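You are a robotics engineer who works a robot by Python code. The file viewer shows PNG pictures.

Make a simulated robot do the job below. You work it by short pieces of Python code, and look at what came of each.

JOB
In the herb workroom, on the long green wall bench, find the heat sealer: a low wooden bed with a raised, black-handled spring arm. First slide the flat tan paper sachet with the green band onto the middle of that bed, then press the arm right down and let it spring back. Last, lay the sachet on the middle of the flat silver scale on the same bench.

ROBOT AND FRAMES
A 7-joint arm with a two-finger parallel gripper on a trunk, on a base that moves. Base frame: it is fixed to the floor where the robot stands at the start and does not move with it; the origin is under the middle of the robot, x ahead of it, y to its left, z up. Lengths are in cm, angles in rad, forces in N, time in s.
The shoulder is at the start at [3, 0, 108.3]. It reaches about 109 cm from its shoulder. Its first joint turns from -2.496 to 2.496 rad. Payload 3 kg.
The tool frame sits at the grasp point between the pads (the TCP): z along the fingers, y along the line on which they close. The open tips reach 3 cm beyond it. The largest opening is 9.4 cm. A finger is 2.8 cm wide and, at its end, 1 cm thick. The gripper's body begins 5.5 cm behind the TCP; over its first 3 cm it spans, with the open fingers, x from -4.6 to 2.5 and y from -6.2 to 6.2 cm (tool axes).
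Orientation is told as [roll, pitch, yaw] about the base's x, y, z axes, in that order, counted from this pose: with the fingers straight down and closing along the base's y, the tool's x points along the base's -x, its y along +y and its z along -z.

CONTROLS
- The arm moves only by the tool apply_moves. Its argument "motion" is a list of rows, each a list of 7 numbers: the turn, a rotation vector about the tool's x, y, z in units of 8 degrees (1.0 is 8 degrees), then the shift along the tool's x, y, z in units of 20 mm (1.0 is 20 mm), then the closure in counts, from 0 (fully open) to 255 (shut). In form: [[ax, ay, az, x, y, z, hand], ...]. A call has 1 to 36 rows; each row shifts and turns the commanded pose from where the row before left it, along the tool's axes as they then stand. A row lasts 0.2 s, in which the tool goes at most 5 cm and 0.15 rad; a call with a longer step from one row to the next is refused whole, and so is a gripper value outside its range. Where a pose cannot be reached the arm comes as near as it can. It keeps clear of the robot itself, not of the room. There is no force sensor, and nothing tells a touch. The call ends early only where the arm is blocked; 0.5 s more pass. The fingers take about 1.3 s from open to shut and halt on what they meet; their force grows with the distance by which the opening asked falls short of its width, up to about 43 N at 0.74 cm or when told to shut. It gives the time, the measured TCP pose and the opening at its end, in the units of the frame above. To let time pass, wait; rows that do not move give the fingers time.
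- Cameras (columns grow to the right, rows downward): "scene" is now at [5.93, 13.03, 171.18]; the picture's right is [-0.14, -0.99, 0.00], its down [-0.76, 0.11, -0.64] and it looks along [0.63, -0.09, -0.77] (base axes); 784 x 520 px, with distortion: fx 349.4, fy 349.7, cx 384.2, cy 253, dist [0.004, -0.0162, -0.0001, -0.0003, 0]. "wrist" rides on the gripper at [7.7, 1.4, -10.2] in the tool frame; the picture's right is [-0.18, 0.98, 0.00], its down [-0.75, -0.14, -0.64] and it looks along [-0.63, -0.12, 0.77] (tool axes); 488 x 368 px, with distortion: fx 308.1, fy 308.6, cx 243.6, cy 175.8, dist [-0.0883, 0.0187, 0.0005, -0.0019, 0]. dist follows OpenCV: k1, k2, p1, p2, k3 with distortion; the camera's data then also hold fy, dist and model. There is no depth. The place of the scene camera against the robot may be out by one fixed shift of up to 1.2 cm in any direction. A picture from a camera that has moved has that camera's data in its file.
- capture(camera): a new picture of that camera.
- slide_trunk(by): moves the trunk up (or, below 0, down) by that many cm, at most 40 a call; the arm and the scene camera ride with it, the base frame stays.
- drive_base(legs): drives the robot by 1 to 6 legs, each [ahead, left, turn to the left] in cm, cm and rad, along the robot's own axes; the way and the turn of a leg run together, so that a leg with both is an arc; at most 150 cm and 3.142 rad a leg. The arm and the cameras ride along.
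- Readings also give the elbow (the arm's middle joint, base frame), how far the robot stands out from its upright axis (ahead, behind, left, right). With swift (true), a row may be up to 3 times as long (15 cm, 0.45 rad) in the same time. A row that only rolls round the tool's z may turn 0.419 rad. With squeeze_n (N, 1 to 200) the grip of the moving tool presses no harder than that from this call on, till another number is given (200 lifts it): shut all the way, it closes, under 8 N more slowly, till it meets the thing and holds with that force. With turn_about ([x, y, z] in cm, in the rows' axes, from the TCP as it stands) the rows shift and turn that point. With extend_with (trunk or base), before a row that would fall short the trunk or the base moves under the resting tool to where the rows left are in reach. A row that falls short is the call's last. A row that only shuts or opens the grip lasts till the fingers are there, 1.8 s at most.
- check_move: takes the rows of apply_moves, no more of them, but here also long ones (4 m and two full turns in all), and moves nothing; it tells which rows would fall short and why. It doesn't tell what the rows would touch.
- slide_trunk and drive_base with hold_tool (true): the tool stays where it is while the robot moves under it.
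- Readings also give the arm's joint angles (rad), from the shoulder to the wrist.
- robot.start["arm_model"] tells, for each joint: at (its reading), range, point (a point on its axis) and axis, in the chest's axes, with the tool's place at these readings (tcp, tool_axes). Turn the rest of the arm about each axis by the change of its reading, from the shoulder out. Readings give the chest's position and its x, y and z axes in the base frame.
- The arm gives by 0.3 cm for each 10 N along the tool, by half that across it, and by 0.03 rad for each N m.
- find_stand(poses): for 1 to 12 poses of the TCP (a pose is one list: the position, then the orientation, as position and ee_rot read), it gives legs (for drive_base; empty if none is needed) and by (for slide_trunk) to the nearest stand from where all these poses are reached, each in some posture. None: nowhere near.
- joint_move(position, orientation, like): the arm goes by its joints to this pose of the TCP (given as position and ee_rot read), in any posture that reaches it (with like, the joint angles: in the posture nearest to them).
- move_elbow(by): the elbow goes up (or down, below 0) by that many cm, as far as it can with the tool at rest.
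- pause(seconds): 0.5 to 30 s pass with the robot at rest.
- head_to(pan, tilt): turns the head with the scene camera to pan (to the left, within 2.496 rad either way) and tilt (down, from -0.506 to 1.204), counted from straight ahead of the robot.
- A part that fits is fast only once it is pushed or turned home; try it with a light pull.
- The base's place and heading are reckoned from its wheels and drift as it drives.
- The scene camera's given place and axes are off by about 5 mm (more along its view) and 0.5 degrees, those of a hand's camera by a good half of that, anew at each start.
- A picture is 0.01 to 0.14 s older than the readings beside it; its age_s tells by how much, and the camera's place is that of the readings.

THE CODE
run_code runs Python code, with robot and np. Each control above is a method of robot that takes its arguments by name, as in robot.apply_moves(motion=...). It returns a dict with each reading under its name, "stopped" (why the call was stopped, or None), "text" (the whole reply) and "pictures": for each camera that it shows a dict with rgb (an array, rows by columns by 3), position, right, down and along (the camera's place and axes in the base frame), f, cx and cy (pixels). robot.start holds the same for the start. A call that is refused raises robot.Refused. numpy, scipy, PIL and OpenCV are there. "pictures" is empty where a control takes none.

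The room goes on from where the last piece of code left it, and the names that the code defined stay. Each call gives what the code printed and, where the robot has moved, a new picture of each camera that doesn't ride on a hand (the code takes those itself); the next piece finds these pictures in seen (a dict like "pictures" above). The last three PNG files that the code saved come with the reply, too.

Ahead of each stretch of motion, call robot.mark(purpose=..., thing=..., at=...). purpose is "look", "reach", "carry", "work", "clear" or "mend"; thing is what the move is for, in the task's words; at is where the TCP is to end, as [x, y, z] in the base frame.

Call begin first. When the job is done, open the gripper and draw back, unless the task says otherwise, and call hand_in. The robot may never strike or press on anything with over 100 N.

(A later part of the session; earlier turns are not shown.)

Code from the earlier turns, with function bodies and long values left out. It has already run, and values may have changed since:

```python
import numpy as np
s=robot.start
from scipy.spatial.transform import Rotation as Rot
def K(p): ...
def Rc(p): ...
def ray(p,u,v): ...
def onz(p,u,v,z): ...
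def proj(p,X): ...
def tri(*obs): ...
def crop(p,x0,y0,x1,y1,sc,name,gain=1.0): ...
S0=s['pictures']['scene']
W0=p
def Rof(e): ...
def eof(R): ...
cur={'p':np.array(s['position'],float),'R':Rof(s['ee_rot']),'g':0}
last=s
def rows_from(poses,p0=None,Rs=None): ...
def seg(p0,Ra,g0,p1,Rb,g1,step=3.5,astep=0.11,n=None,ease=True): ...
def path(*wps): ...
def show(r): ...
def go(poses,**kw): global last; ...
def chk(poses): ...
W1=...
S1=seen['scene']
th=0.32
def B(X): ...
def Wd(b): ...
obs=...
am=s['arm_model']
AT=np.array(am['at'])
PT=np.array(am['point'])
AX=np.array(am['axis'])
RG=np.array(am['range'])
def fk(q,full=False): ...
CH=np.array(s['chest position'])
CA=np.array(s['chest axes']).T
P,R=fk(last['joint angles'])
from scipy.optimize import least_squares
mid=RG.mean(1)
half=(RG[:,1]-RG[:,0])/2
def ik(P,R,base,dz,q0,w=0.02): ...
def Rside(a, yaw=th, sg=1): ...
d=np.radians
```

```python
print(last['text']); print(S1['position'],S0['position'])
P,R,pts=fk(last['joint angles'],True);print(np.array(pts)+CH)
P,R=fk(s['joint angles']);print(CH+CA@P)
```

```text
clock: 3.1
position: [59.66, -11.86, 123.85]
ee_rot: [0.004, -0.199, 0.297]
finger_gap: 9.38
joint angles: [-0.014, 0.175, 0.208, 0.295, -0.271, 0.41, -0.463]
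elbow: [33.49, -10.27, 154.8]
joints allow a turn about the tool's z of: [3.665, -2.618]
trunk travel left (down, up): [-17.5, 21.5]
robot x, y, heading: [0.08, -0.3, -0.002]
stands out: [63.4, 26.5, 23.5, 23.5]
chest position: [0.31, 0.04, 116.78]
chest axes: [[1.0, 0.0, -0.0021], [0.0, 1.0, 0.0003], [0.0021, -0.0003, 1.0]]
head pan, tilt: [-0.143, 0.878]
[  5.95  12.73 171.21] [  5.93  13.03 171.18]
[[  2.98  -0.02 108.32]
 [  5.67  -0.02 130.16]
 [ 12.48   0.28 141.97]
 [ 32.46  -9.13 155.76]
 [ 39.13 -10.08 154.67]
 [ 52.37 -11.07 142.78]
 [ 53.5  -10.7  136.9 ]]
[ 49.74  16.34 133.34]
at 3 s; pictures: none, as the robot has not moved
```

```python
def pose(tip,a,yaw=th,sg=1):
    R=Rside(d(a),yaw,sg); return Wd(tip)-3*R[:,2],R
def pl(pr): return [*map(float,pr[0]),*map(float,eof(pr[1]))]
T={'drag90':pose([66,-22,88.3],90),'drag60':pose([66,-22,88.3],60),'drag45':pose([66,-22,88.3],45),
'pinch0':pose([57,-22,88.3],0),'pinch10':pose([57,-22,88.3],10),'pinch20':pose([57,-22,88.3],20),
'bed20':pose([69.5,-48,92],20),'bed60':pose([76,-48,92],60),'bed45':pose([76,-48,92],45),
'press90':pose([87,-34,97],90),'press60':pose([87,-34,97],60),'press45':pose([87,-34,108],45),'press30':pose([87,-34,97],30),
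'scale30':pose([70,16.5,94],30),'scale50':pose([72,16.5,97],50)}
for k,v in T.items():
    print(k,np.round(pl(v),2),robot.find_stand(poses=[pl(v)])['text'].replace('\n',' '),'|',robot.check_move(motion=rows_from([(v[0],v[1],0)]))['text'][:230])
```

```text
drag90 [69.57 -0.12 91.3   0.    0.   -1.25] legs: [] by: 0.0 | every row is in reach
drag60 [68.15 -0.59 90.9   0.52  0.   -1.25] legs: [] by: 0.0 | every row is in reach
drag45 [67.56 -0.79 90.42  0.79  0.   -1.25] legs: [] by: 0.0 | every row is in reach
pinch0 [58.18 -3.9  88.3   1.57  0.   -1.25] legs: [] by: 0.0 | every row is in reach
pinch10 [58.22 -3.88 88.82  1.4  -0.   -1.25] legs: [] by: 0.0 | every row is in reach
pinch20 [58.35 -3.84 89.33  1.22  0.   -1.25] legs: [] by: 0.0 | every row is in reach
bed20 [ 78.4  -24.59  93.03   1.22   0.    -1.25] legs: [] by: 0.0 | every row is in reach
bed60 [ 85.82 -22.13  94.6    0.52   0.    -1.25] legs: [[7.5, 0.0, 0.0]] by: 0.0 | would fall short: row 1 (row 1: the arm can't take that pose from this posture; short by 5.0 cm and 0.192 rad; no clear posture reaches the last pose from here; it does with the base 10.0 cm ahead and 0.0 to the left; it does with
bed45 [ 85.23 -22.32  94.12   0.79   0.    -1.25] legs: [[7.5, 0.0, 0.0]] by: 0.0 | every row is in reach
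press90 [ 93.28  -4.91 100.     0.     0.    -1.25] legs: [[22.5, 0.0, 0.0]] by: 0.0 | would fall short: row 1 (row 1: the arm can't take that pose from this posture; short by 19.7 cm and 0.75 rad; no clear posture reaches the last pose from here; it does with the base 20.0 cm ahead and 0.0 to the left; with extend_
press60 [91.85 -5.38 99.6   0.52  0.   -1.25] legs: [[15.0, 0.0, 0.0]] by: 0.0 | would fall short: row 1 (row 1: the arm can't take that pose from this posture; short by 8.3 cm and 0.314 rad; no clear posture reaches the last pose from here; it does with the base 10.0 cm ahead and 0.0 to the left; it does with
press45 [ 91.27  -5.57 110.12   0.79   0.    -1.25] legs: [[7.5, 0.0, 0.0]] by: 0.0 | every row is in reach
press30 [90.81 -5.72 98.5   1.05  0.   -1.25] legs: [[7.5, 0.0, 0.0]] by: 0.0 | every row is in reach
scale30 [58.79 36.86 95.5   1.05  0.   -1.25] legs: [] by: 0.0 | every row is in reach
scale50 [61.32 37.7  99.3   0.7   0.   -1.25] legs: [] by: 0.0 | every row is in reach
at 3 s; pictures: scene
```

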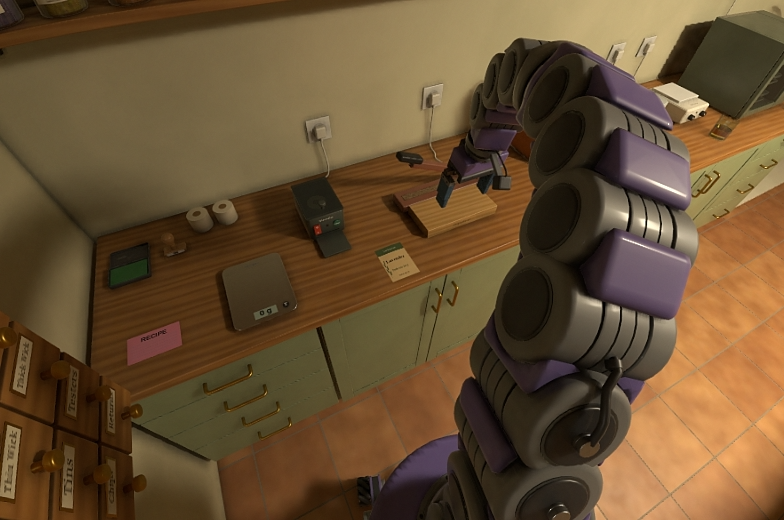

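```python
seqk=[pose([66,-22,96],60),pose([66,-22,88.3],60),pose([60,-22,88.3],60),pose([53,-22,90],5),pose([57,-22,88.3],5),pose([57,-22,96],20),pose([62,-48,96],20),pose([69.5,-48,92],20),pose([65,-48,94],20),pose([73,-48,92],60),pose([77,-48,92],60),pose([77,-48,112],55),pose([87,-36,112],55),pose([87,-32,97],55),pose([87,-36,112],55),pose([76,-48,110],60),pose([76,-48,92],60),pose([66,-48,92],20),pose([62,-48,102],20),pose([62,16,104],35),pose([72,16,98],50),pose([72,16,92],60)]
for off in ([0,0],[8,0],[12,0],[12,-6],[16,0],[16,-6],[20,-6]):
    o=np.array([*off,0.])
    print(off,robot.check_move(motion=rows_from([(p-o,R,0) for p,R in seqk]))['text'][:400])
```

```text
[0, 0] would fall short: row 11, 12, 13, 14, 15, 16, 17, 20, 21, 22 (row 11: the arm can't take that pose from this posture; short by 4.3 cm and 0.017 rad; another posture of the arm reaches the last pose; with extend_with the robot looks for a place from which the rows are in reach)
[8, 0] would fall short: row 6, 10, 11, 12, 13, 14, 15, 16, 17, 18, 20, 21, 22 (row 6: joint 3, 4 at its end (1 is at the shoulder); short by 2.4 cm and 0.07 rad; another posture of the arm reaches the last pose; with extend_with the robot looks for a place from which the rows are in reach)
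[12, 0] would fall short: row 4, 5, 6, 7, 10, 11, 12, 13, 14, 15, 16, 17, 20, 21, 22 (row 4: joint 4 at its end (1 is at the shoulder); short by 6.9 cm and 0.768 rad; another posture of the arm reaches the last pose; with extend_with the robot looks for a place from which the rows are in reach)
[12, -6] would fall short: row 4, 5, 6, 7, 10, 11, 12, 13, 14, 15, 16, 17, 20, 21, 22 (row 4: joint 4 at its end (1 is at the shoulder); short by 7.2 cm and 0.82 rad; another posture of the arm reaches the last pose; with extend_with the robot looks for a place from which the rows are in reach)
[16, 0] would fall short: row 4, 5, 6, 7, 10, 11, 12, 13, 14, 15, 16, 17, 20, 21, 22 (row 4: joint 4 at its end (1 is at the shoulder); short by 8.5 cm and 0.942 rad; another posture of the arm reaches the last pose; with extend_with the robot looks for a place from which the rows are in reach)
[16, -6] would fall short: row 3, 4, 5, 6, 7, 11, 12, 13, 14, 15, 16, 17, 20, 21, 22 (row 3: joint 4 at its end (1 is at the shoulder); short by 0.5 cm and 0.0 rad; another posture of the arm reaches the last pose; with extend_with the robot looks for a place from which the rows are in reach)
[20, -6] would fall short: row 3, 4, 5, 6, 7, 8, 12, 13, 14, 15, 16, 17, 20, 21, 22 (row 3: joint 4 at its end (1 is at the shoulder); short by 4.6 cm and 0.0 rad; another posture of the arm reaches the last pose; with extend_with the robot looks for a place from which the rows are in reach)
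at 3 s; pictures: scene
```

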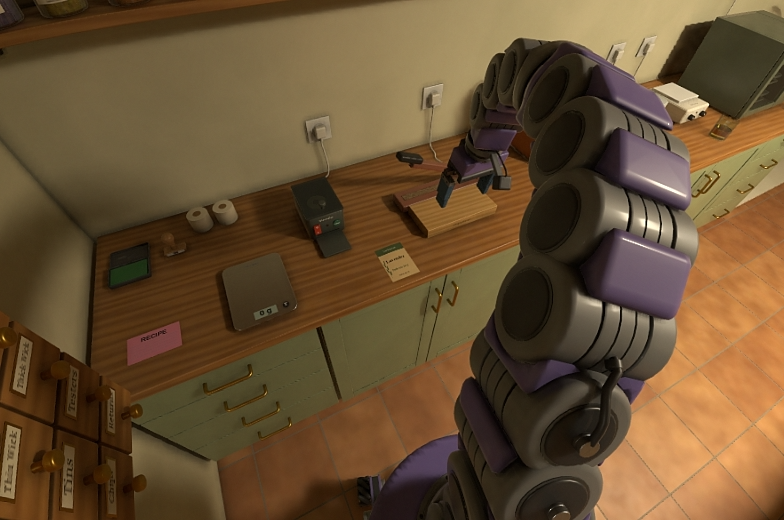

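```python
L=6.82;NH=[1,3,2,4,1,3,1]
U=AX/np.linalg.norm(AX,axis=1)[:,None]
dir_after={1:None,2:None,3:(PT[4]-PT[3])/np.linalg.norm(PT[4]-PT[3]),5:(PT[6]-PT[5])/np.linalg.norm(PT[6]-PT[5])}
HP={0:[PT[0]],4:[PT[4]],6:[PT[6]]}
def back(i,dv):
    pts=[PT[i]]
    for k in range(NH[i]):
        dv=Rot.from_rotvec(-U[i]*AT[i]).apply(dv); pts.append(pts[-1]-L*dv)
    HP[i]=pts[:NH[i]][::-1]; return dv,pts[-1]
dv,pp=back(5,dir_after[5]);print(dv,U[4])
dv,pp=back(3,dir_after[3]);print(pp,PT[2])
dv,pp=back(2,dv);print(pp,PT[1])
dv,pp=back(1,dv);print(dv,HP[1])
def rodr(u,a):
    Kx=np.array([[0,-u[2],u[1]],[u[2],0,-u[0]],[-u[1],u[0],0]]);return np.eye(3)+np.sin(a)*Kx+(1-np.cos(a))*Kx@Kx
TCP0=np.array(am['tcp']);TA=np.array(am['tool_axes']).T
def fk(q,full=False):
    R=np.eye(3);t=np.zeros(3);pts=[];J=np.zeros((6,7));hs=[]
    for i in range(7):
        Ri=rodr(U[i],q[i]-AT[i])
        for h in HP[i]:
            pts.append(R@h+t);hs.append((i,R@U[i],pts[-1]))
            t=t+R@(h-Ri@h);R=R@Ri
    P=R@TCP0+t;RR=R@TA
    if not full: return P,RR
    for i,u,h in hs: J[:3,i]+=np.cross(u,P-h);J[3:,i]+=u
    return P,RR,np.array(pts),J
P,R,pts,J=fk(last['joint angles'],True);print(CH+CA@P,eof(CA@R),pts[9]+CH)
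print(robot.check_move(motion=rows_from([(*seqk[0],0)])).keys())
```

```text
[0.95 0.31 0.08] [0.95 0.31 0.08]
[10.42  2.28 25.97] [10.43  2.3  25.97]
[ 5.36  0.57 13.43] [ 5.36  0.58 13.43]
[-0. -0.  1.] [array([ 2.76, -0.19,  0.09]), array([3.63, 0.07, 6.85]), array([ 5.36,  0.58, 13.43])]
[ 59.46 -11.73 123.97] [ 0.  -0.2  0.3] [ 33.58 -10.49 154.58]
dict_keys(['stopped', 'text', 'every row is in reach', 'pictures'])
at 3 s; pictures: scene
```

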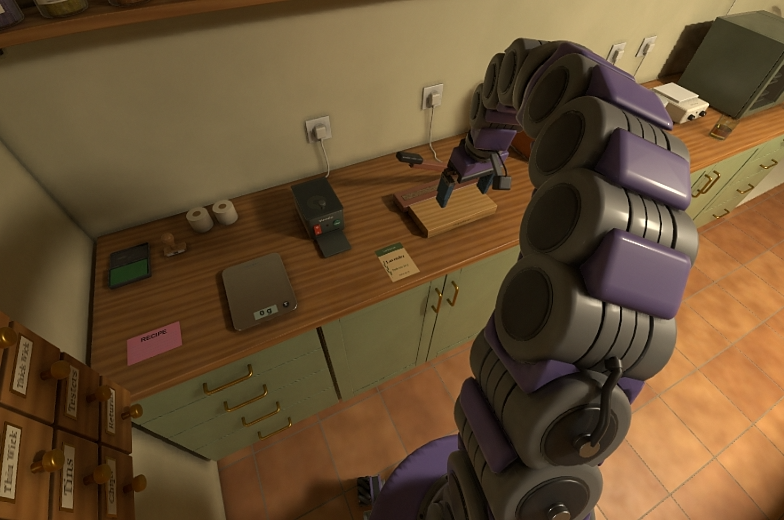

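```python
def sim(keys,q0,base=(0,0,0),dz=0,verbose=True,k0=0.05):
    q=np.array(q0,float);Rb=Rot.from_euler('z',base[2]).as_matrix();o=np.array([base[0]+.4,base[1]+.1,CH[2]+dz])
    P0,Rq=fk(q);out=[]
    for P,R in keys:
        P1=Rb.T@(P-o);R1=Rb.T@R;worst=0;fast=0
        for p,r,_ in seg(P0,Rq,0,P1,R1,0,step=1.5,astep=0.05,ease=False):
            qq=q.copy()
            for it in range(4):
                pc,rc,pts,J=fk(q,True);J=J.copy();J[3:]*=20
                e=np.r_[p-pc,20*Rot.from_matrix(r@rc.T).as_rotvec()]
                x=(q-mid)/half;Wi=np.diag((1.02-x**4))
                Jp=Wi@J.T@np.linalg.inv(J@Wi@J.T+0.3*np.eye(6))
                dq=Jp@e
                if it==0: dq+=(np.eye(7)-Jp@J)@(-k0*x**3*half)
                q=np.clip(q+dq,RG[:,0],RG[:,1])
            pc,rc=fk(q);worst=max(worst,np.linalg.norm(p-pc)+20*np.linalg.norm(Rot.from_matrix(r@rc.T).as_rotvec()));fast=max(fast,abs(q-qq).max())
        P0,Rq=P1,R1;out.append((q.copy(),worst,fast))
        if verbose: print(B(P),q,'err %.1f fast %.2f'%(worst,fast))
    return out
_=sim(seqk,last['joint angles'])
```

```text
[ 64.5 -22.   98.6] [-0.1   0.31  0.22  0.39  0.26  0.06  0.7 ] err 0.0 fast 0.05
[ 64.5 -22.   90.9] [-0.32  0.36  0.41  0.35  0.22  0.04  0.53] err 0.0 fast 0.05
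[ 58.5 -22.   90.9] [-0.17  0.33  0.42  0.44  0.15 -0.02  0.46] err 0.0 fast 0.04
[ 50.01 -22.    90.26] [ 0.36  0.5   0.35  0.54 -1.34 -0.52  1.05] err 0.1 fast 0.23
[ 54.01 -22.    88.56] [ 0.21  0.51  0.34  0.5  -1.19 -0.53  1.18] err 0.0 fast 0.05
[ 54.18 -22.    97.03] [ 0.3   0.36  0.4   0.58 -1.04 -0.35  1.01] err 0.0 fast 0.05
[ 59.18 -48.    97.03] [ 0.54  0.44  0.11  0.32 -1.34 -0.33  2.09] err 0.0 fast 0.06
[ 66.68 -48.    93.03] [ 0.55  0.52  0.01  0.23 -1.25 -0.29  2.25] err 0.0 fast 0.04
[ 62.18 -48.    95.03] [ 0.59  0.47  0.03  0.29 -1.24 -0.32  2.13] err 0.0 fast 0.04
[ 71.5 -48.   94.6] [-1.07  0.65  0.63  0.65  1.66 -0.02  1.98] err 174.8 fast 5.31
[ 75.5 -48.   94.6] [ 2.46 -0.42  0.63  0.27  0.46 -0.68  3.  ] err 192.1 fast 4.53
[ 75.28 -48.   114.46] [ 2.46 -0.42  0.63  0.65 -2.86  0.68  2.52] err 172.9 fast 4.92
[ 85.28 -36.   114.46] [ 2.46 -0.42  0.63  0.65 -2.86  0.68  2.25] err 167.3 fast 0.03
[ 85.28 -32.    99.46] [ 2.46 -0.42  0.63  0.65 -2.86  0.68  2.61] err 172.5 fast 0.04
[ 85.28 -36.   114.46] [ 2.46 -0.42  0.63  0.65 -2.86  0.68  2.26] err 172.0 fast 0.03
[ 74.5 -48.  112.6] [ 2.46 -0.42  0.63  0.65 -2.86  0.68  2.6 ] err 167.2 fast 0.07
[ 74.5 -48.   94.6] [ 2.46 -0.42  0.63  0.65 -2.86  0.68  2.98] err 175.5 fast 0.10
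[ 63.18 -48.    93.03] [ 2.46 -0.42  0.63  0.65 -2.86  0.68  3.  ] err 175.1 fast 0.00
[ 59.18 -48.   103.03] [ 2.46 -0.42  0.63  0.65 -2.86  0.68  2.96] err 170.2 fast 0.01
[ 59.54  16.   105.72] [ 2.46 -0.42  0.63  0.65 -2.39  0.68  3.  ] err 161.8 fast 0.09
[ 70.07  16.   100.3 ] [ 0.51 -0.19  0.63  0.65  2.46  0.68 -3.  ] err 167.0 fast 5.17
[70.5 16.  94.6] [ 2.46 -0.42  0.63  0.65  2.86  0.68 -3.  ] err 147.8 fast 1.95
at 3 s; pictures: none, as the robot has not moved
```

```python
def camtool(p,r):
    R=Rof(r['ee_rot']);return R.T@(p['position']-np.array(r['position'])),R.T@Rc(p)
np.set_printoptions(precision=3,suppress=True)
c0,c1=camtool(W0,s),camtool(W1,last);print(c0,c1)
CP=(c0[0]+c1[0])/2;CR=Rot.from_matrix([c0[1],c1[1]]).mean().as_matrix()
def wcam(P,R,rgb=None,cp=None,cr=None):
    cp=CP if cp is None else cp;cr=CR if cr is None else cr
    M=R@cr;o=dict(W0);o.update(position=P+R@cp,right=M[:,0],down=M[:,1],along=M[:,2],rgb=rgb);return o
WT=wcam(np.zeros(3),np.eye(3),W1['rgb'])
tips=np.array([[1.4,-4.69,3],[-1.4,-4.69,3],[1.4,4.69,3],[-1.4,4.69,3],[1.4,-5.69,3],[1.4,5.69,3]])
print(proj(WT,tips))
for (u,v),y in (((138.3,116),-4.69),((157.3,159.5),-4.69),((340.3,81),4.69),((339.7,133),4.69)):
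    o,dd=ray(WT,u,v);print(o+dd*(y-o[1])/dd[1],o+dd*(3-o[2])/dd[2])
for u,v in ((38,247),(432,198),(482,275),(0,307)):
    o,dd=ray(WT,u,v);print('rail',o+dd*(-5.5-o[2])/dd[2],o+dd*(2.5-o[0])/dd[0])
np.set_printoptions(precision=2,suppress=True)
crop(W0,0,0,300,180,4,'a.png',1.1)
crop(W1,0,0,200,60,6,'b.png',1.1)
crop(S1,400,240,500,330,10,'c.png',1.3)
```

```text
(array([  7.819,   1.487, -10.137]), array([[-0.184, -0.753, -0.632],
       [ 0.983, -0.142, -0.117],
       [-0.001, -0.643,  0.766]])) (array([  7.446,   1.6  , -10.279]), array([[-0.185, -0.753, -0.632],
       [ 0.983, -0.142, -0.119],
       [ 0.   , -0.643,  0.766]]))
[[140.93  115.717]
 [160.897 160.838]
 [337.143  81.805]
 [337.211 133.622]
 [122.048 119.281]
 [359.241  78.342]]
[ 1.541 -4.69   2.724] [ 1.411 -4.823  3.   ]
[-1.054 -4.69   2.669] [-1.277 -4.85   3.   ]
[1.685 4.69  2.426] [1.415 4.833 3.   ]
[-1.037  4.69   2.491] [-1.385  4.816  3.   ]
rail [ 2.368 -4.868 -5.5  ] [ 2.5   -4.707 -5.618]
rail [ 2.354  4.79  -5.5  ] [ 2.5    4.7   -5.631]
rail [-1.355  7.111 -5.5  ] [ 2.5    4.723 -7.519]
rail [-0.459 -8.436 -5.5  ] [ 2.5   -4.786 -7.221]
at 3 s; pictures: a.png, b.png, c.png
```

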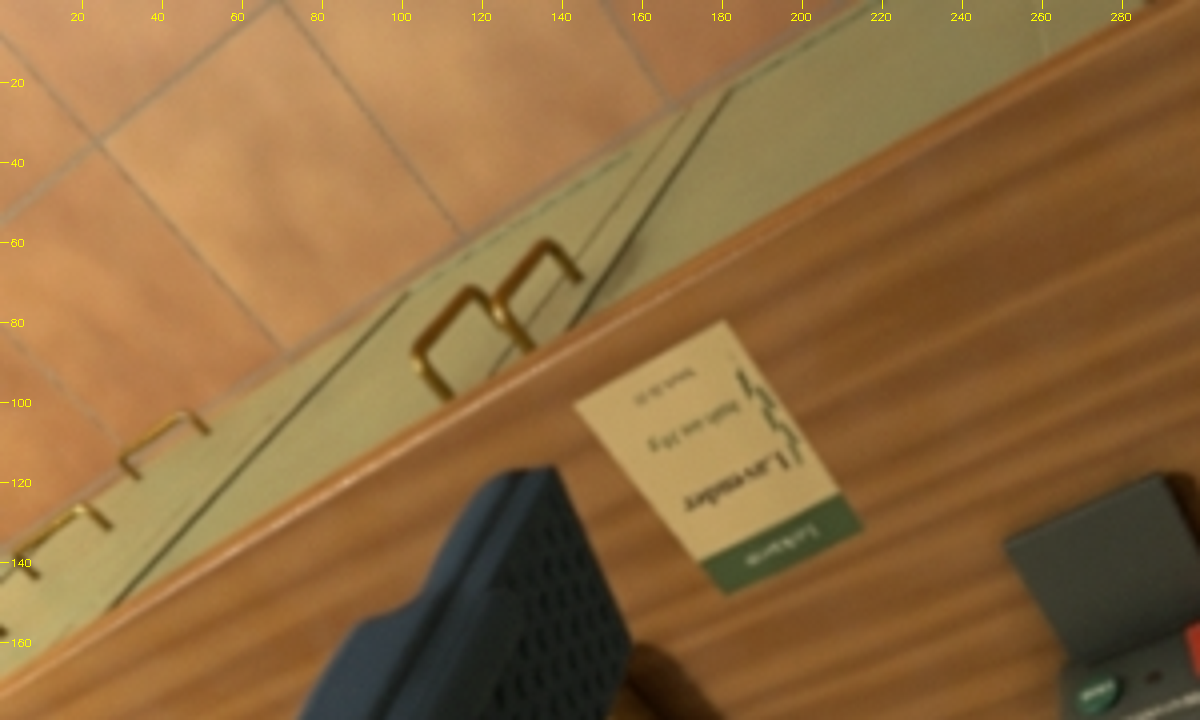

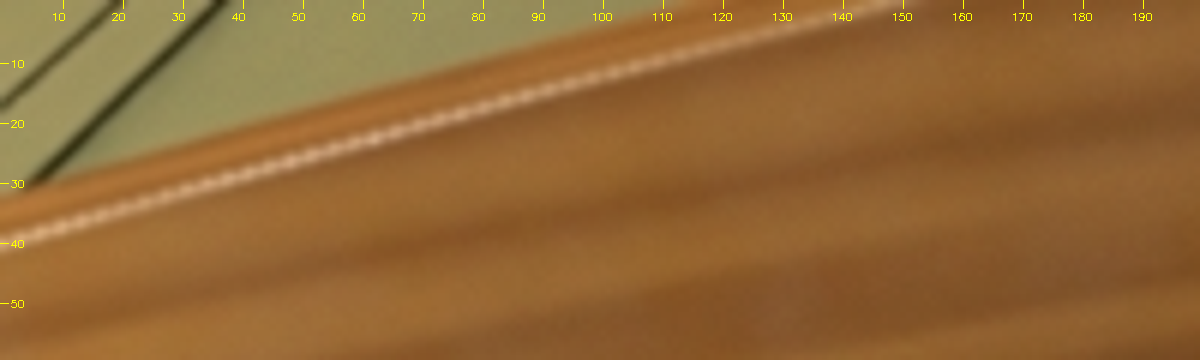

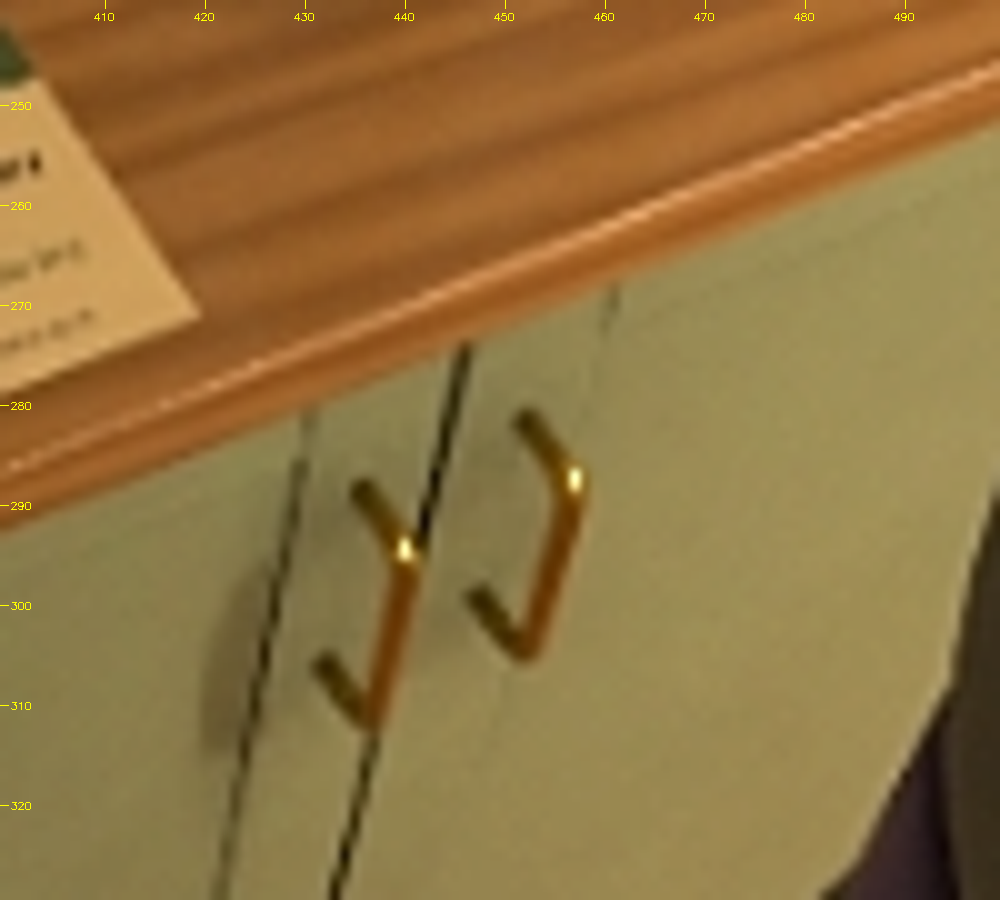

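```python
for z in (88.3,):
    for p_,pts in ((W0,[(130,92.3),(167,72.5),(85,119),(10,166),(230,37.5)]),(W1,[(0,40),(62,22),(145,0)]),(S1,[(400,286.5),(460,262),(499,246)])):
        print([B(onz(p_,u,v,z)) for u,v in pts])
print('handle',B(tri((W0,124.3,78),(S1,440,294.5))[0]),B(tri((W0,103.7,89),(S1,457,287.5))[0]))
for z in (91.9,92.2):
    print(z,'bed',[B(onz(W1,u,v,z)) for u,v in ((224.7,81.3),(69.5,114),(240.7,139.8),(98,150),(250.5,138.5),(257.3,165),(244,150.7),(246,159.7),(158,154))])
    print(z,'bedS',[B(onz(S1,u,v,z)) for u,v in ((427.7,230.5),(496.7,204.7),(408.3,205.5),(476,182.5))])
print('bed bottom',B(onz(W1,224.5,70.5,88.3)),B(onz(W1,76,101,88.3)))
def onn(p,u,v,n):
    o,dd=ray(p,u,v);o=B(o);dd=B(dd);return o+dd*(n-o[0])/dd[0]
for n_ in (85.7,87.1): 
    print('arm',n_,[onn(W1,u,v,n_) for u,v in ((236.3,209),(150,188),(150,197.5),(216,214.5))])
    print('handleS',n_,[onn(S1,u,v,n_) for u,v in ((396,155),(422,159.5),(403,156.7),(419,158.7),(411,167),(445,171),(445,166))])
for z in (90,90.5): print('scale',z,[B(onz(S1,u,v,z)) for u,v in ((220,268),(279,251),(299,307),(235,332),(286,303.5))])
```

```text
[array([ 57.27, -27.46,  88.3 ]), array([ 57.68, -18.83,  88.3 ]), array([ 57.04, -39.65,  88.3 ]), array([ 56.78, -65.43,  88.3 ]), array([57.96, -5.59, 88.3 ])]
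[array([ 56.98, -66.25,  88.3 ]), array([ 57.11, -55.58,  88.3 ]), array([ 57.31, -42.87,  88.3 ])]
[array([ 57.86, -18.87,  88.3 ]), array([ 57.62, -39.24,  88.3 ]), array([ 57.47, -53.78,  88.3 ])]
handle [ 56.45 -33.15  76.19] [ 56.04 -39.25  76.47]
91.9 bed [array([ 70.08, -35.03,  91.9 ]), array([ 69.84, -61.76,  91.9 ]), array([ 82.87, -35.29,  91.9 ]), array([ 78.81, -61.9 ,  91.9 ]), array([ 82.98, -33.47,  91.9 ]), array([ 90.61, -33.52,  91.9 ]), array([ 85.86, -35.29,  91.9 ]), array([ 88.48, -35.42,  91.9 ]), array([ 82.68, -51.42,  91.9 ])]
91.9 bedS [array([ 70.38, -35.18,  91.9 ]), array([ 70.23, -61.78,  91.9 ]), array([ 83.  , -35.29,  91.9 ]), array([ 82.71, -62.46,  91.9 ])]
92.2 bed [array([ 69.89, -34.98,  92.2 ]), array([ 69.64, -61.51,  92.2 ]), array([ 82.58, -35.24,  92.2 ]), array([ 78.55, -61.65,  92.2 ]), array([ 82.69, -33.44,  92.2 ]), array([ 90.26, -33.48,  92.2 ]), array([ 85.55, -35.23,  92.2 ]), array([ 88.14, -35.37,  92.2 ]), array([ 82.39, -51.25,  92.2 ])]
92.2 bedS [array([ 70.15, -35.01,  92.2 ]), array([ 70.  , -61.51,  92.2 ]), array([ 82.73, -35.12,  92.2 ]), array([ 82.44, -62.18,  92.2 ])]
bed bottom [ 70.45 -35.15  88.3 ] [ 69.91 -61.84  88.3 ]
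arm 85.7 [array([ 85.7 , -37.09, 104.84]), array([ 85.7 , -53.59,  97.4 ]), array([ 85.7 , -53.23,  99.64]), array([ 85.7 , -40.56, 105.33])]
handleS 85.7 [array([ 85.7 , -31.54, 111.  ]), array([ 85.7 , -40.72, 106.53]), array([ 85.7 , -33.92, 109.67]), array([ 85.7 , -39.6 , 107.18]), array([ 85.7 , -36.95, 104.99]), array([ 85.7 , -50.31,  98.95]), array([ 85.7 , -49.97, 101.07])]
arm 87.1 [array([ 87.1 , -37.39, 103.92]), array([ 87.1 , -54.43,  96.23]), array([ 87.1 , -54.06,  98.55]), array([ 87.1 , -40.97, 104.42])]
handleS 87.1 [array([ 87.1 , -32.31, 109.89]), array([ 87.1 , -41.66, 105.34]), array([ 87.1 , -34.73, 108.54]), array([ 87.1 , -40.52, 106.  ]), array([ 87.1 , -37.81, 103.77]), array([ 87.1 , -51.42,  97.62]), array([ 87.1 , -51.08,  99.77])]
scale 90 [array([85.96, 25.56, 90.  ]), array([84.61,  8.43, 90.  ]), array([63.12,  9.  , 90.  ]), array([63.33, 25.79, 90.  ]), array([65.72, 11.8 , 90.  ])]
scale 90.5 [array([85.49, 25.47, 90.5 ]), array([84.15,  8.44, 90.5 ]), array([62.79,  9.  , 90.5 ]), array([63.  , 25.69, 90.5 ]), array([65.38, 11.79, 90.5 ])]
at 3 s; pictures: none, as the robot has not moved
```

```python
th=0.302
def pose(tip,a,yaw=None,sg=1):
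    R=Rside(d(a),th if yaw is None else yaw,sg); return Wd(tip)-3*R[:,2],R
for k in('sachFL','sachFR','bandL','bandR','redFL','redBL','stripFL','stripBL'):
    print(k,B(tri(*[x for x in obs[k] if x[0] is not S1])[0]))
print([B(onz(W0,u,v,88.3)) for u,v in ((180.7,79),(142.7,100.5),(215.7,131.5),(181.5,148.3),(130,92.3),(167,72.5))])
print([B(onz(W1,u,v,92)) for u,v in ((224.7,81.3),(69.5,114),(240.7,139.8),(98,150))])
def sim(keys,q0,base=(0,0,0),dz=0,verbose=True,k0=0.05):
    q=np.array(q0,float);Rb=Rot.from_euler('z',base[2]).as_matrix();o=np.array([base[0]+.4,base[1]+.1,CH[2]+dz])
    P0,Rq=fk(q);out=[]
    for P,R in keys:
        P1=Rb.T@(P-o);R1=Rb.T@R;worst=0;fast=0
        for p,r,_ in seg(P0,Rq,0,P1,R1,0,step=1.5,astep=0.05,ease=False):
            qq=q.copy()
            for it in range(4):
                pc,rc,pts,J=fk(q,True);J=J.copy();J[3:]*=20
                e=np.r_[p-pc,20*Rot.from_matrix(r@rc.T).as_rotvec()]
                x=(q-mid)/half;Wi=np.diag((1.02-x**4))
                Jp=Wi@J.T@np.linalg.inv(J@Wi@J.T+(0.3+e@e)*np.eye(6))
                dq=Jp@e
                if it==0: dq+=(np.eye(7)-Jp@J)@(-k0*x**3*half)
                q=np.clip(q+dq*min(1,0.1/(abs(dq).max()+1e-9)),RG[:,0],RG[:,1])
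            pc,rc=fk(q);worst=max(worst,np.linalg.norm(p-pc)+20*np.linalg.norm(Rot.from_matrix(r@rc.T).as_rotvec()));fast=max(fast,abs(q-qq).max())
        P0,Rq=P1,R1;out.append((q.copy(),worst,fast))
        if verbose: print(B(P),q,'err %.1f fast %.2f'%(worst,fast))
    return out
seqk=[pose([66,-21,94],40),pose([66,-21,88.3],40),pose([60,-21,88.3],40),pose([53,-21,90],5),pose([57,-21,88.3],5),pose([57,-21,96],15),pose([62,-47,96],15),pose([70,-47,92],15),pose([66,-47,94],20),pose([74,-47,93],35),pose([78,-47,93],35),pose([77,-42,112],25),pose([89,-35,112],25),pose([89,-32,97],25),pose([89,-35,112],25),pose([76,-42,110],35),pose([78,-47,93],35),pose([66,-47,92],15),pose([62,-47,102],20),pose([62,18,104],30),pose([72,18,98],40),pose([72,18,92],40)]
_=sim(seqk,last['joint angles'])
for off in ([0,0],[4,0],[4,-6],[8,-10]):
    o=np.array([*off,0.])
    print(off,robot.check_move(motion=rows_from([(p-o,R,0) for p,R in seqk]))['text'][:400])
```

```text
sachFL [ 73.06 -16.38  88.49]
sachFR [ 73.36 -25.29  88.15]
bandL [ 70.67 -16.37  88.49]
bandR [ 70.73 -25.35  88.33]
redFL [ 83.8  -32.    91.65]
redBL [ 91.01 -31.89  92.22]
stripFL [ 86.71 -33.77  91.66]
stripBL [ 88.84 -33.77  92.  ]
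[array([ 60.25, -16.29,  88.3 ]), array([ 60.3 , -25.36,  88.3 ]), array([ 73.09, -16.43,  88.3 ]), array([ 73.24, -25.19,  88.3 ]), array([ 57.75, -26.43,  88.3 ]), array([ 58.01, -17.79,  88.3 ])]
[array([ 70.64, -33.75,  92.  ]), array([ 70.87, -60.41,  92.  ]), array([ 83.4 , -33.77,  92.  ]), array([ 79.82, -60.39,  92.  ])]
[ 63.7  -21.    95.93] [-0.27  0.31  0.6   0.44 -0.76 -0.1   1.09] err 3.0 fast 0.36
[ 63.7  -21.    90.23] [-0.25  0.37  0.52  0.43 -0.89 -0.16  1.36] err 0.0 fast 0.09
[ 57.7  -21.    90.23] [-0.05  0.35  0.53  0.5  -0.78 -0.19  1.  ] err 0.0 fast 0.10
[ 50.01 -21.    90.26] [ 0.39  0.5   0.31  0.54 -1.29 -0.53  1.03] err 0.0 fast 0.05
[ 54.01 -21.    88.56] [ 0.23  0.51  0.32  0.51 -1.16 -0.54  1.16] err 0.0 fast 0.06
[ 54.1  -21.    96.78] [ 0.33  0.39  0.36  0.59 -1.08 -0.41  1.02] err 0.0 fast 0.03
[ 59.1  -47.    96.78] [ 0.54  0.45  0.14  0.33 -1.28 -0.36  1.99] err 0.0 fast 0.06
[ 67.1  -47.    92.78] [ 0.53  0.53  0.04  0.23 -1.16 -0.33  2.16] err 0.0 fast 0.03
[ 63.18 -47.    95.03] [ 0.59  0.47  0.02  0.29 -1.21 -0.31  2.12] err 0.0 fast 0.02
[ 71.54 -47.    94.72] [ 0.46  0.51  0.01  0.16 -1.81 -0.21  2.92] err 0.0 fast 0.20
[ 75.54 -47.    94.72] [ 0.4   0.54  0.03  0.11 -1.88 -0.21  3.  ] err 2.0 fast 0.09
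[ 74.28 -42.   113.27] [ 0.41  0.38  0.    0.25 -1.55 -0.21  2.75] err 1.6 fast 0.04
[ 86.28 -35.   113.27] [ 0.25  0.45 -0.02  0.15 -1.66 -0.15  3.  ] err 2.3 fast 0.06
[ 86.28 -32.    98.27] [ 0.18  0.54 -0.    0.11 -1.52 -0.14  2.87] err 2.0 fast 0.04
[ 86.28 -35.   113.27] [ 0.24  0.45 -0.02  0.15 -1.67 -0.15  3.  ] err 2.2 fast 0.04
[ 73.54 -42.   111.72] [ 0.38  0.37  0.02  0.24 -1.87 -0.19  3.  ] err 2.1 fast 0.09
[ 75.54 -47.    94.72] [ 0.38  0.54  0.04  0.11 -1.89 -0.21  3.  ] err 1.9 fast 0.02
[ 63.1  -47.    92.78] [ 0.24  0.52  0.3   0.25 -1.36 -0.37  2.16] err 0.2 fast 0.18
[ 59.18 -47.   103.03] [ 0.5   0.39  0.18  0.35 -1.44 -0.31  2.12] err 0.0 fast 0.03
[ 59.4  18.  105.5] [-0.9   0.23  0.43  0.58  0.3  -0.4   0.89] err 0.0 fast 0.06
[69.7  18.   99.93] [-0.98  0.32  0.36  0.41  0.56 -0.19  0.81] err 0.0 fast 0.06
[69.7  18.   93.93] [-1.05  0.37  0.4   0.39  0.4  -0.2   0.98] err 0.0 fast 0.04
[0, 0] would fall short: row 20, 21, 22 (row 20: joint 4, 5 at its end (1 is at the shoulder); short by 20.9 cm and 0.052 rad; another posture of the arm reaches the last pose; with extend_with the robot looks for a place from which the rows are in reach)
[4, 0] would fall short: row 20, 21 (row 20: joint 4 at its end (1 is at the shoulder); short by 35.9 cm and 0.087 rad; another posture of the arm reaches the last pose; with extend_with the robot looks for a place from which the rows are in reach)
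[4, -6] would fall short: row 6, 20, 21 (row 6: joint 4 at its end (1 is at the shoulder); short by 1.0 cm and 0.017 rad; another posture of the arm reaches the last pose; with extend_with the robot looks for a place from which the rows are in reach)
[8, -10] would fall short: row 4, 5, 6, 7, 20, 21, 22 (row 4: joint 4 at its end (1 is at the shoulder); short by 6.8 cm and 0.541 rad; another posture of the arm reaches the last pose; with extend_with the robot looks for a place from which the rows are in reach)
at 3 s; pictures: scene
```

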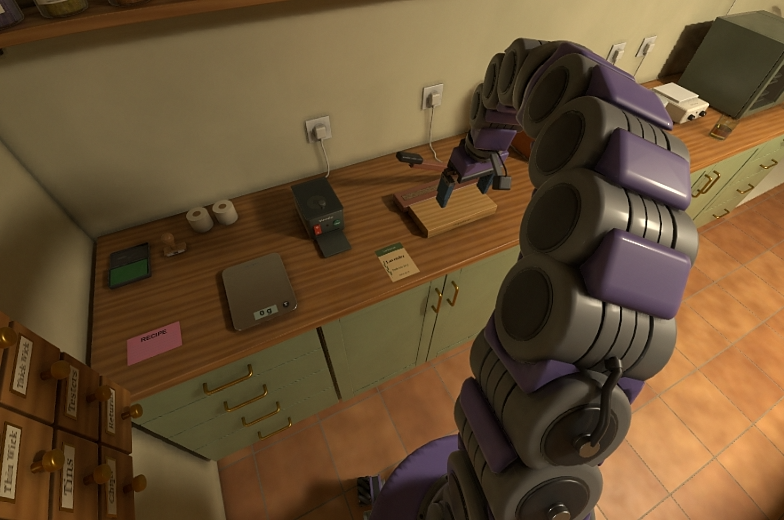

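```python
O=np.array([.4,.1,CH[2]])
def ikq(P,R,q0,q3=None,o=O):
    def f(q):
        p,r=fk(q);e=np.r_[p+o-P,20*Rot.from_matrix(r@R.T).as_rotvec(),0.3*((q-mid)/half)**3]
        return e if q3 is None else np.r_[e,5*(q[2]-q3)]
    z=least_squares(f,np.clip(q0,RG[:,0]+1e-3,RG[:,1]-1e-3),bounds=(RG[:,0],RG[:,1]));return z.x,np.linalg.norm(z.fun[:6])
H=pose([66,-20.8,98],35)
for q3 in (-0.2,0,0.2,0.35): print(q3,*ikq(*H,[0,.3,q3,.45,-.8,-.15,1.2],q3))
qh,_=ikq(*H,[0,.3,.2,.45,-.8,-.15,1.2],0.2)
qa=np.array(last['joint angles'])
for t in np.linspace(0,1,9):
    p,r=fk(qa+(qh-qa)*t);p=p+O
    print(B(p),min((p+r@np.array([x,y,3]))[2] for x in(-1.4,1.4) for y in(-5.7,5.7)).round(1))
_=sim([pose([66,-21,88.3],35),pose([60,-21,88.3],35),pose([53,-21,90],5),pose([57,-21,88.3],5),pose([57,-21,98],15)],qh,k0=0.0)
```

```text
-0.2 [ 0.27  0.3  -0.2   0.51 -0.46 -0.29  1.93] 0.0014456259212304238
0 [ 0.17  0.3   0.    0.51 -0.55 -0.26  1.69] 0.001419122131127128
0.2 [ 0.07  0.3   0.2   0.51 -0.63 -0.23  1.45] 0.0014047558019740012
0.35 [-0.02  0.3   0.35  0.5  -0.67 -0.19  1.27] 0.001351735791750251
[ 53.44 -28.99 124.07] 120.8
[ 55.78 -30.46 119.87] 116.5
[ 57.86 -31.27 115.9 ] 112.5
[ 59.68 -31.33 112.18] 108.3
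[ 61.22 -30.58 108.75] 104.2
[ 62.42 -29.05 105.7 ] 100.4
[ 63.24 -26.8  103.1 ] 97.2
[ 63.62 -23.98 101.08] 94.7
[ 63.54 -20.8   99.72] 93.3
[ 63.54 -21.    90.02] [ 0.05  0.39  0.19  0.47 -0.64 -0.28  1.46] err 0.0 fast 0.01
[ 57.54 -21.    90.02] [ 0.18  0.38  0.18  0.53 -0.64 -0.32  1.32] err 0.0 fast 0.04
[ 50.01 -21.    90.26] [ 0.57  0.49 -0.01  0.56 -0.9  -0.62  1.13] err 0.0 fast 0.04
[ 54.01 -21.    88.56] [ 0.43  0.5   0.04  0.52 -0.84 -0.6   1.22] err 0.0 fast 0.05
[ 54.1  -21.    98.78] [ 0.4   0.35  0.09  0.61 -0.79 -0.5   1.25] err 0.0 fast 0.02
at 3 s; pictures: none, as the robot has not moved
```

```python
robot.mark(purpose='reach',thing='tan paper sachet',at=list(map(float,pose([66,-20.8,89.1],35)[0])))
r=robot.joint_move(position=pl(H)[:3],orientation=pl(H)[3:],like=list(map(float,qh)));last=r;show(r)
cur['p'],cur['R']=H
print(np.array(r['position'])-H[0],Rot.from_matrix(Rof(r['ee_rot'])@H[1].T).as_rotvec().round(3).tolist())
def snap(name='a.png',sc=2,gain=1.2):
    p=robot.capture(camera='wrist')['pictures']['wrist']
    p['cmd']=(cur['p'].copy(),cur['R'].copy());p['read']=(np.array(last['position']),Rof(last['ee_rot']))
    Rm=Rc(p)@CR.T;Pm=p['position']-Rm@np.array([7.7,1.4,-10.2])
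    print('cam-implied tcp - cmd (bench axes)',B(Pm-cur['p']),'read - cmd',B(p['read'][0]-cur['p']),'rot',(Rot.from_matrix(Rm@cur['R'].T).as_rotvec()).round(4).tolist())
    if name: crop(p,0,0,488,368,sc,name,gain)
    return p
W2=snap()
```

```text
{'stopped': None, 'clock': 6.7, 'position': [66.87, -0.83, 99.61], 'ee_rot': [0.961, 0.001, -1.272], 'finger_gap': 9.38, 'joint angles': [0.058, 0.307, 0.22, 0.506, -0.632, -0.229, 1.419], 'elbow': [40.58, -10.88, 134.07], 'robot x, y, heading': [0.08, -0.3, -0.002], 'trunk travel left (down, up)': [-18.4, 20.6]}
[ 0.02  0.13 -0.11] [0.001, -0.001, -0.003]
cam-implied tcp - cmd (bench axes) [ 0.21  0.22 -0.18] read - cmd [ 0.05  0.12 -0.11] rot [0.002, 0.0008, -0.0006]
at 7 s; pictures: scene, a.png
```

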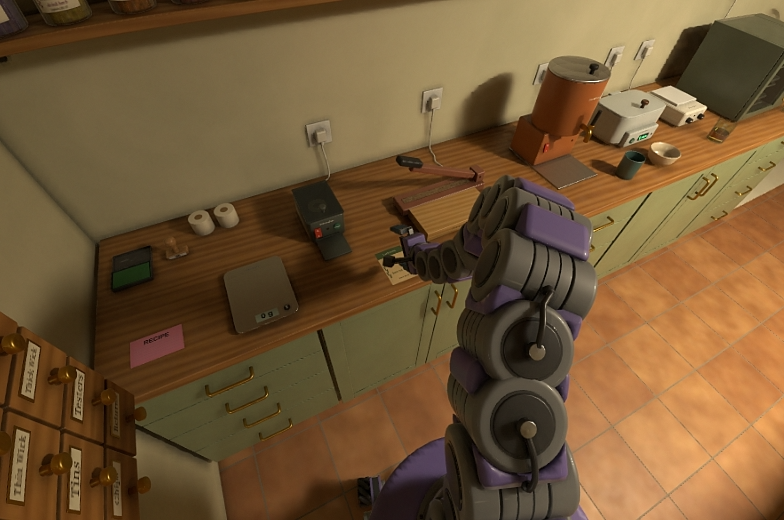

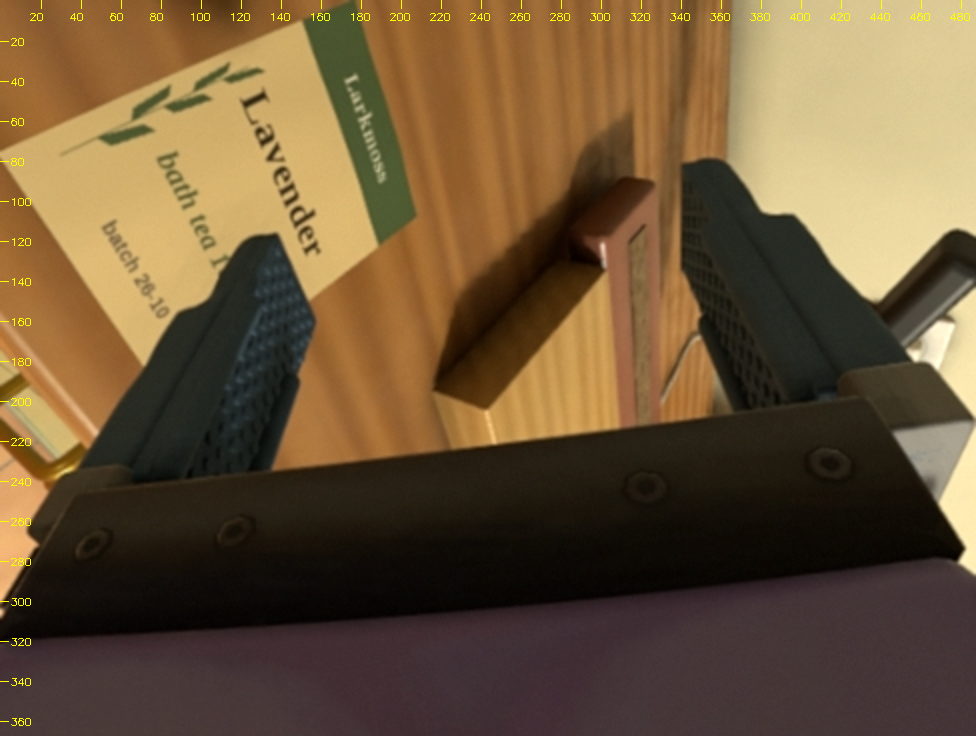

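```python
S2=seen['scene']
crop(W2,0,0,220,200,5,'a.png',1.1)
crop(W2,200,70,350,230,7,'b.png',1.1)
crop(S2,380,145,500,245,9,'c.png',1.3)
```

```text
at 7 s; pictures: a.png, b.png, c.png
```

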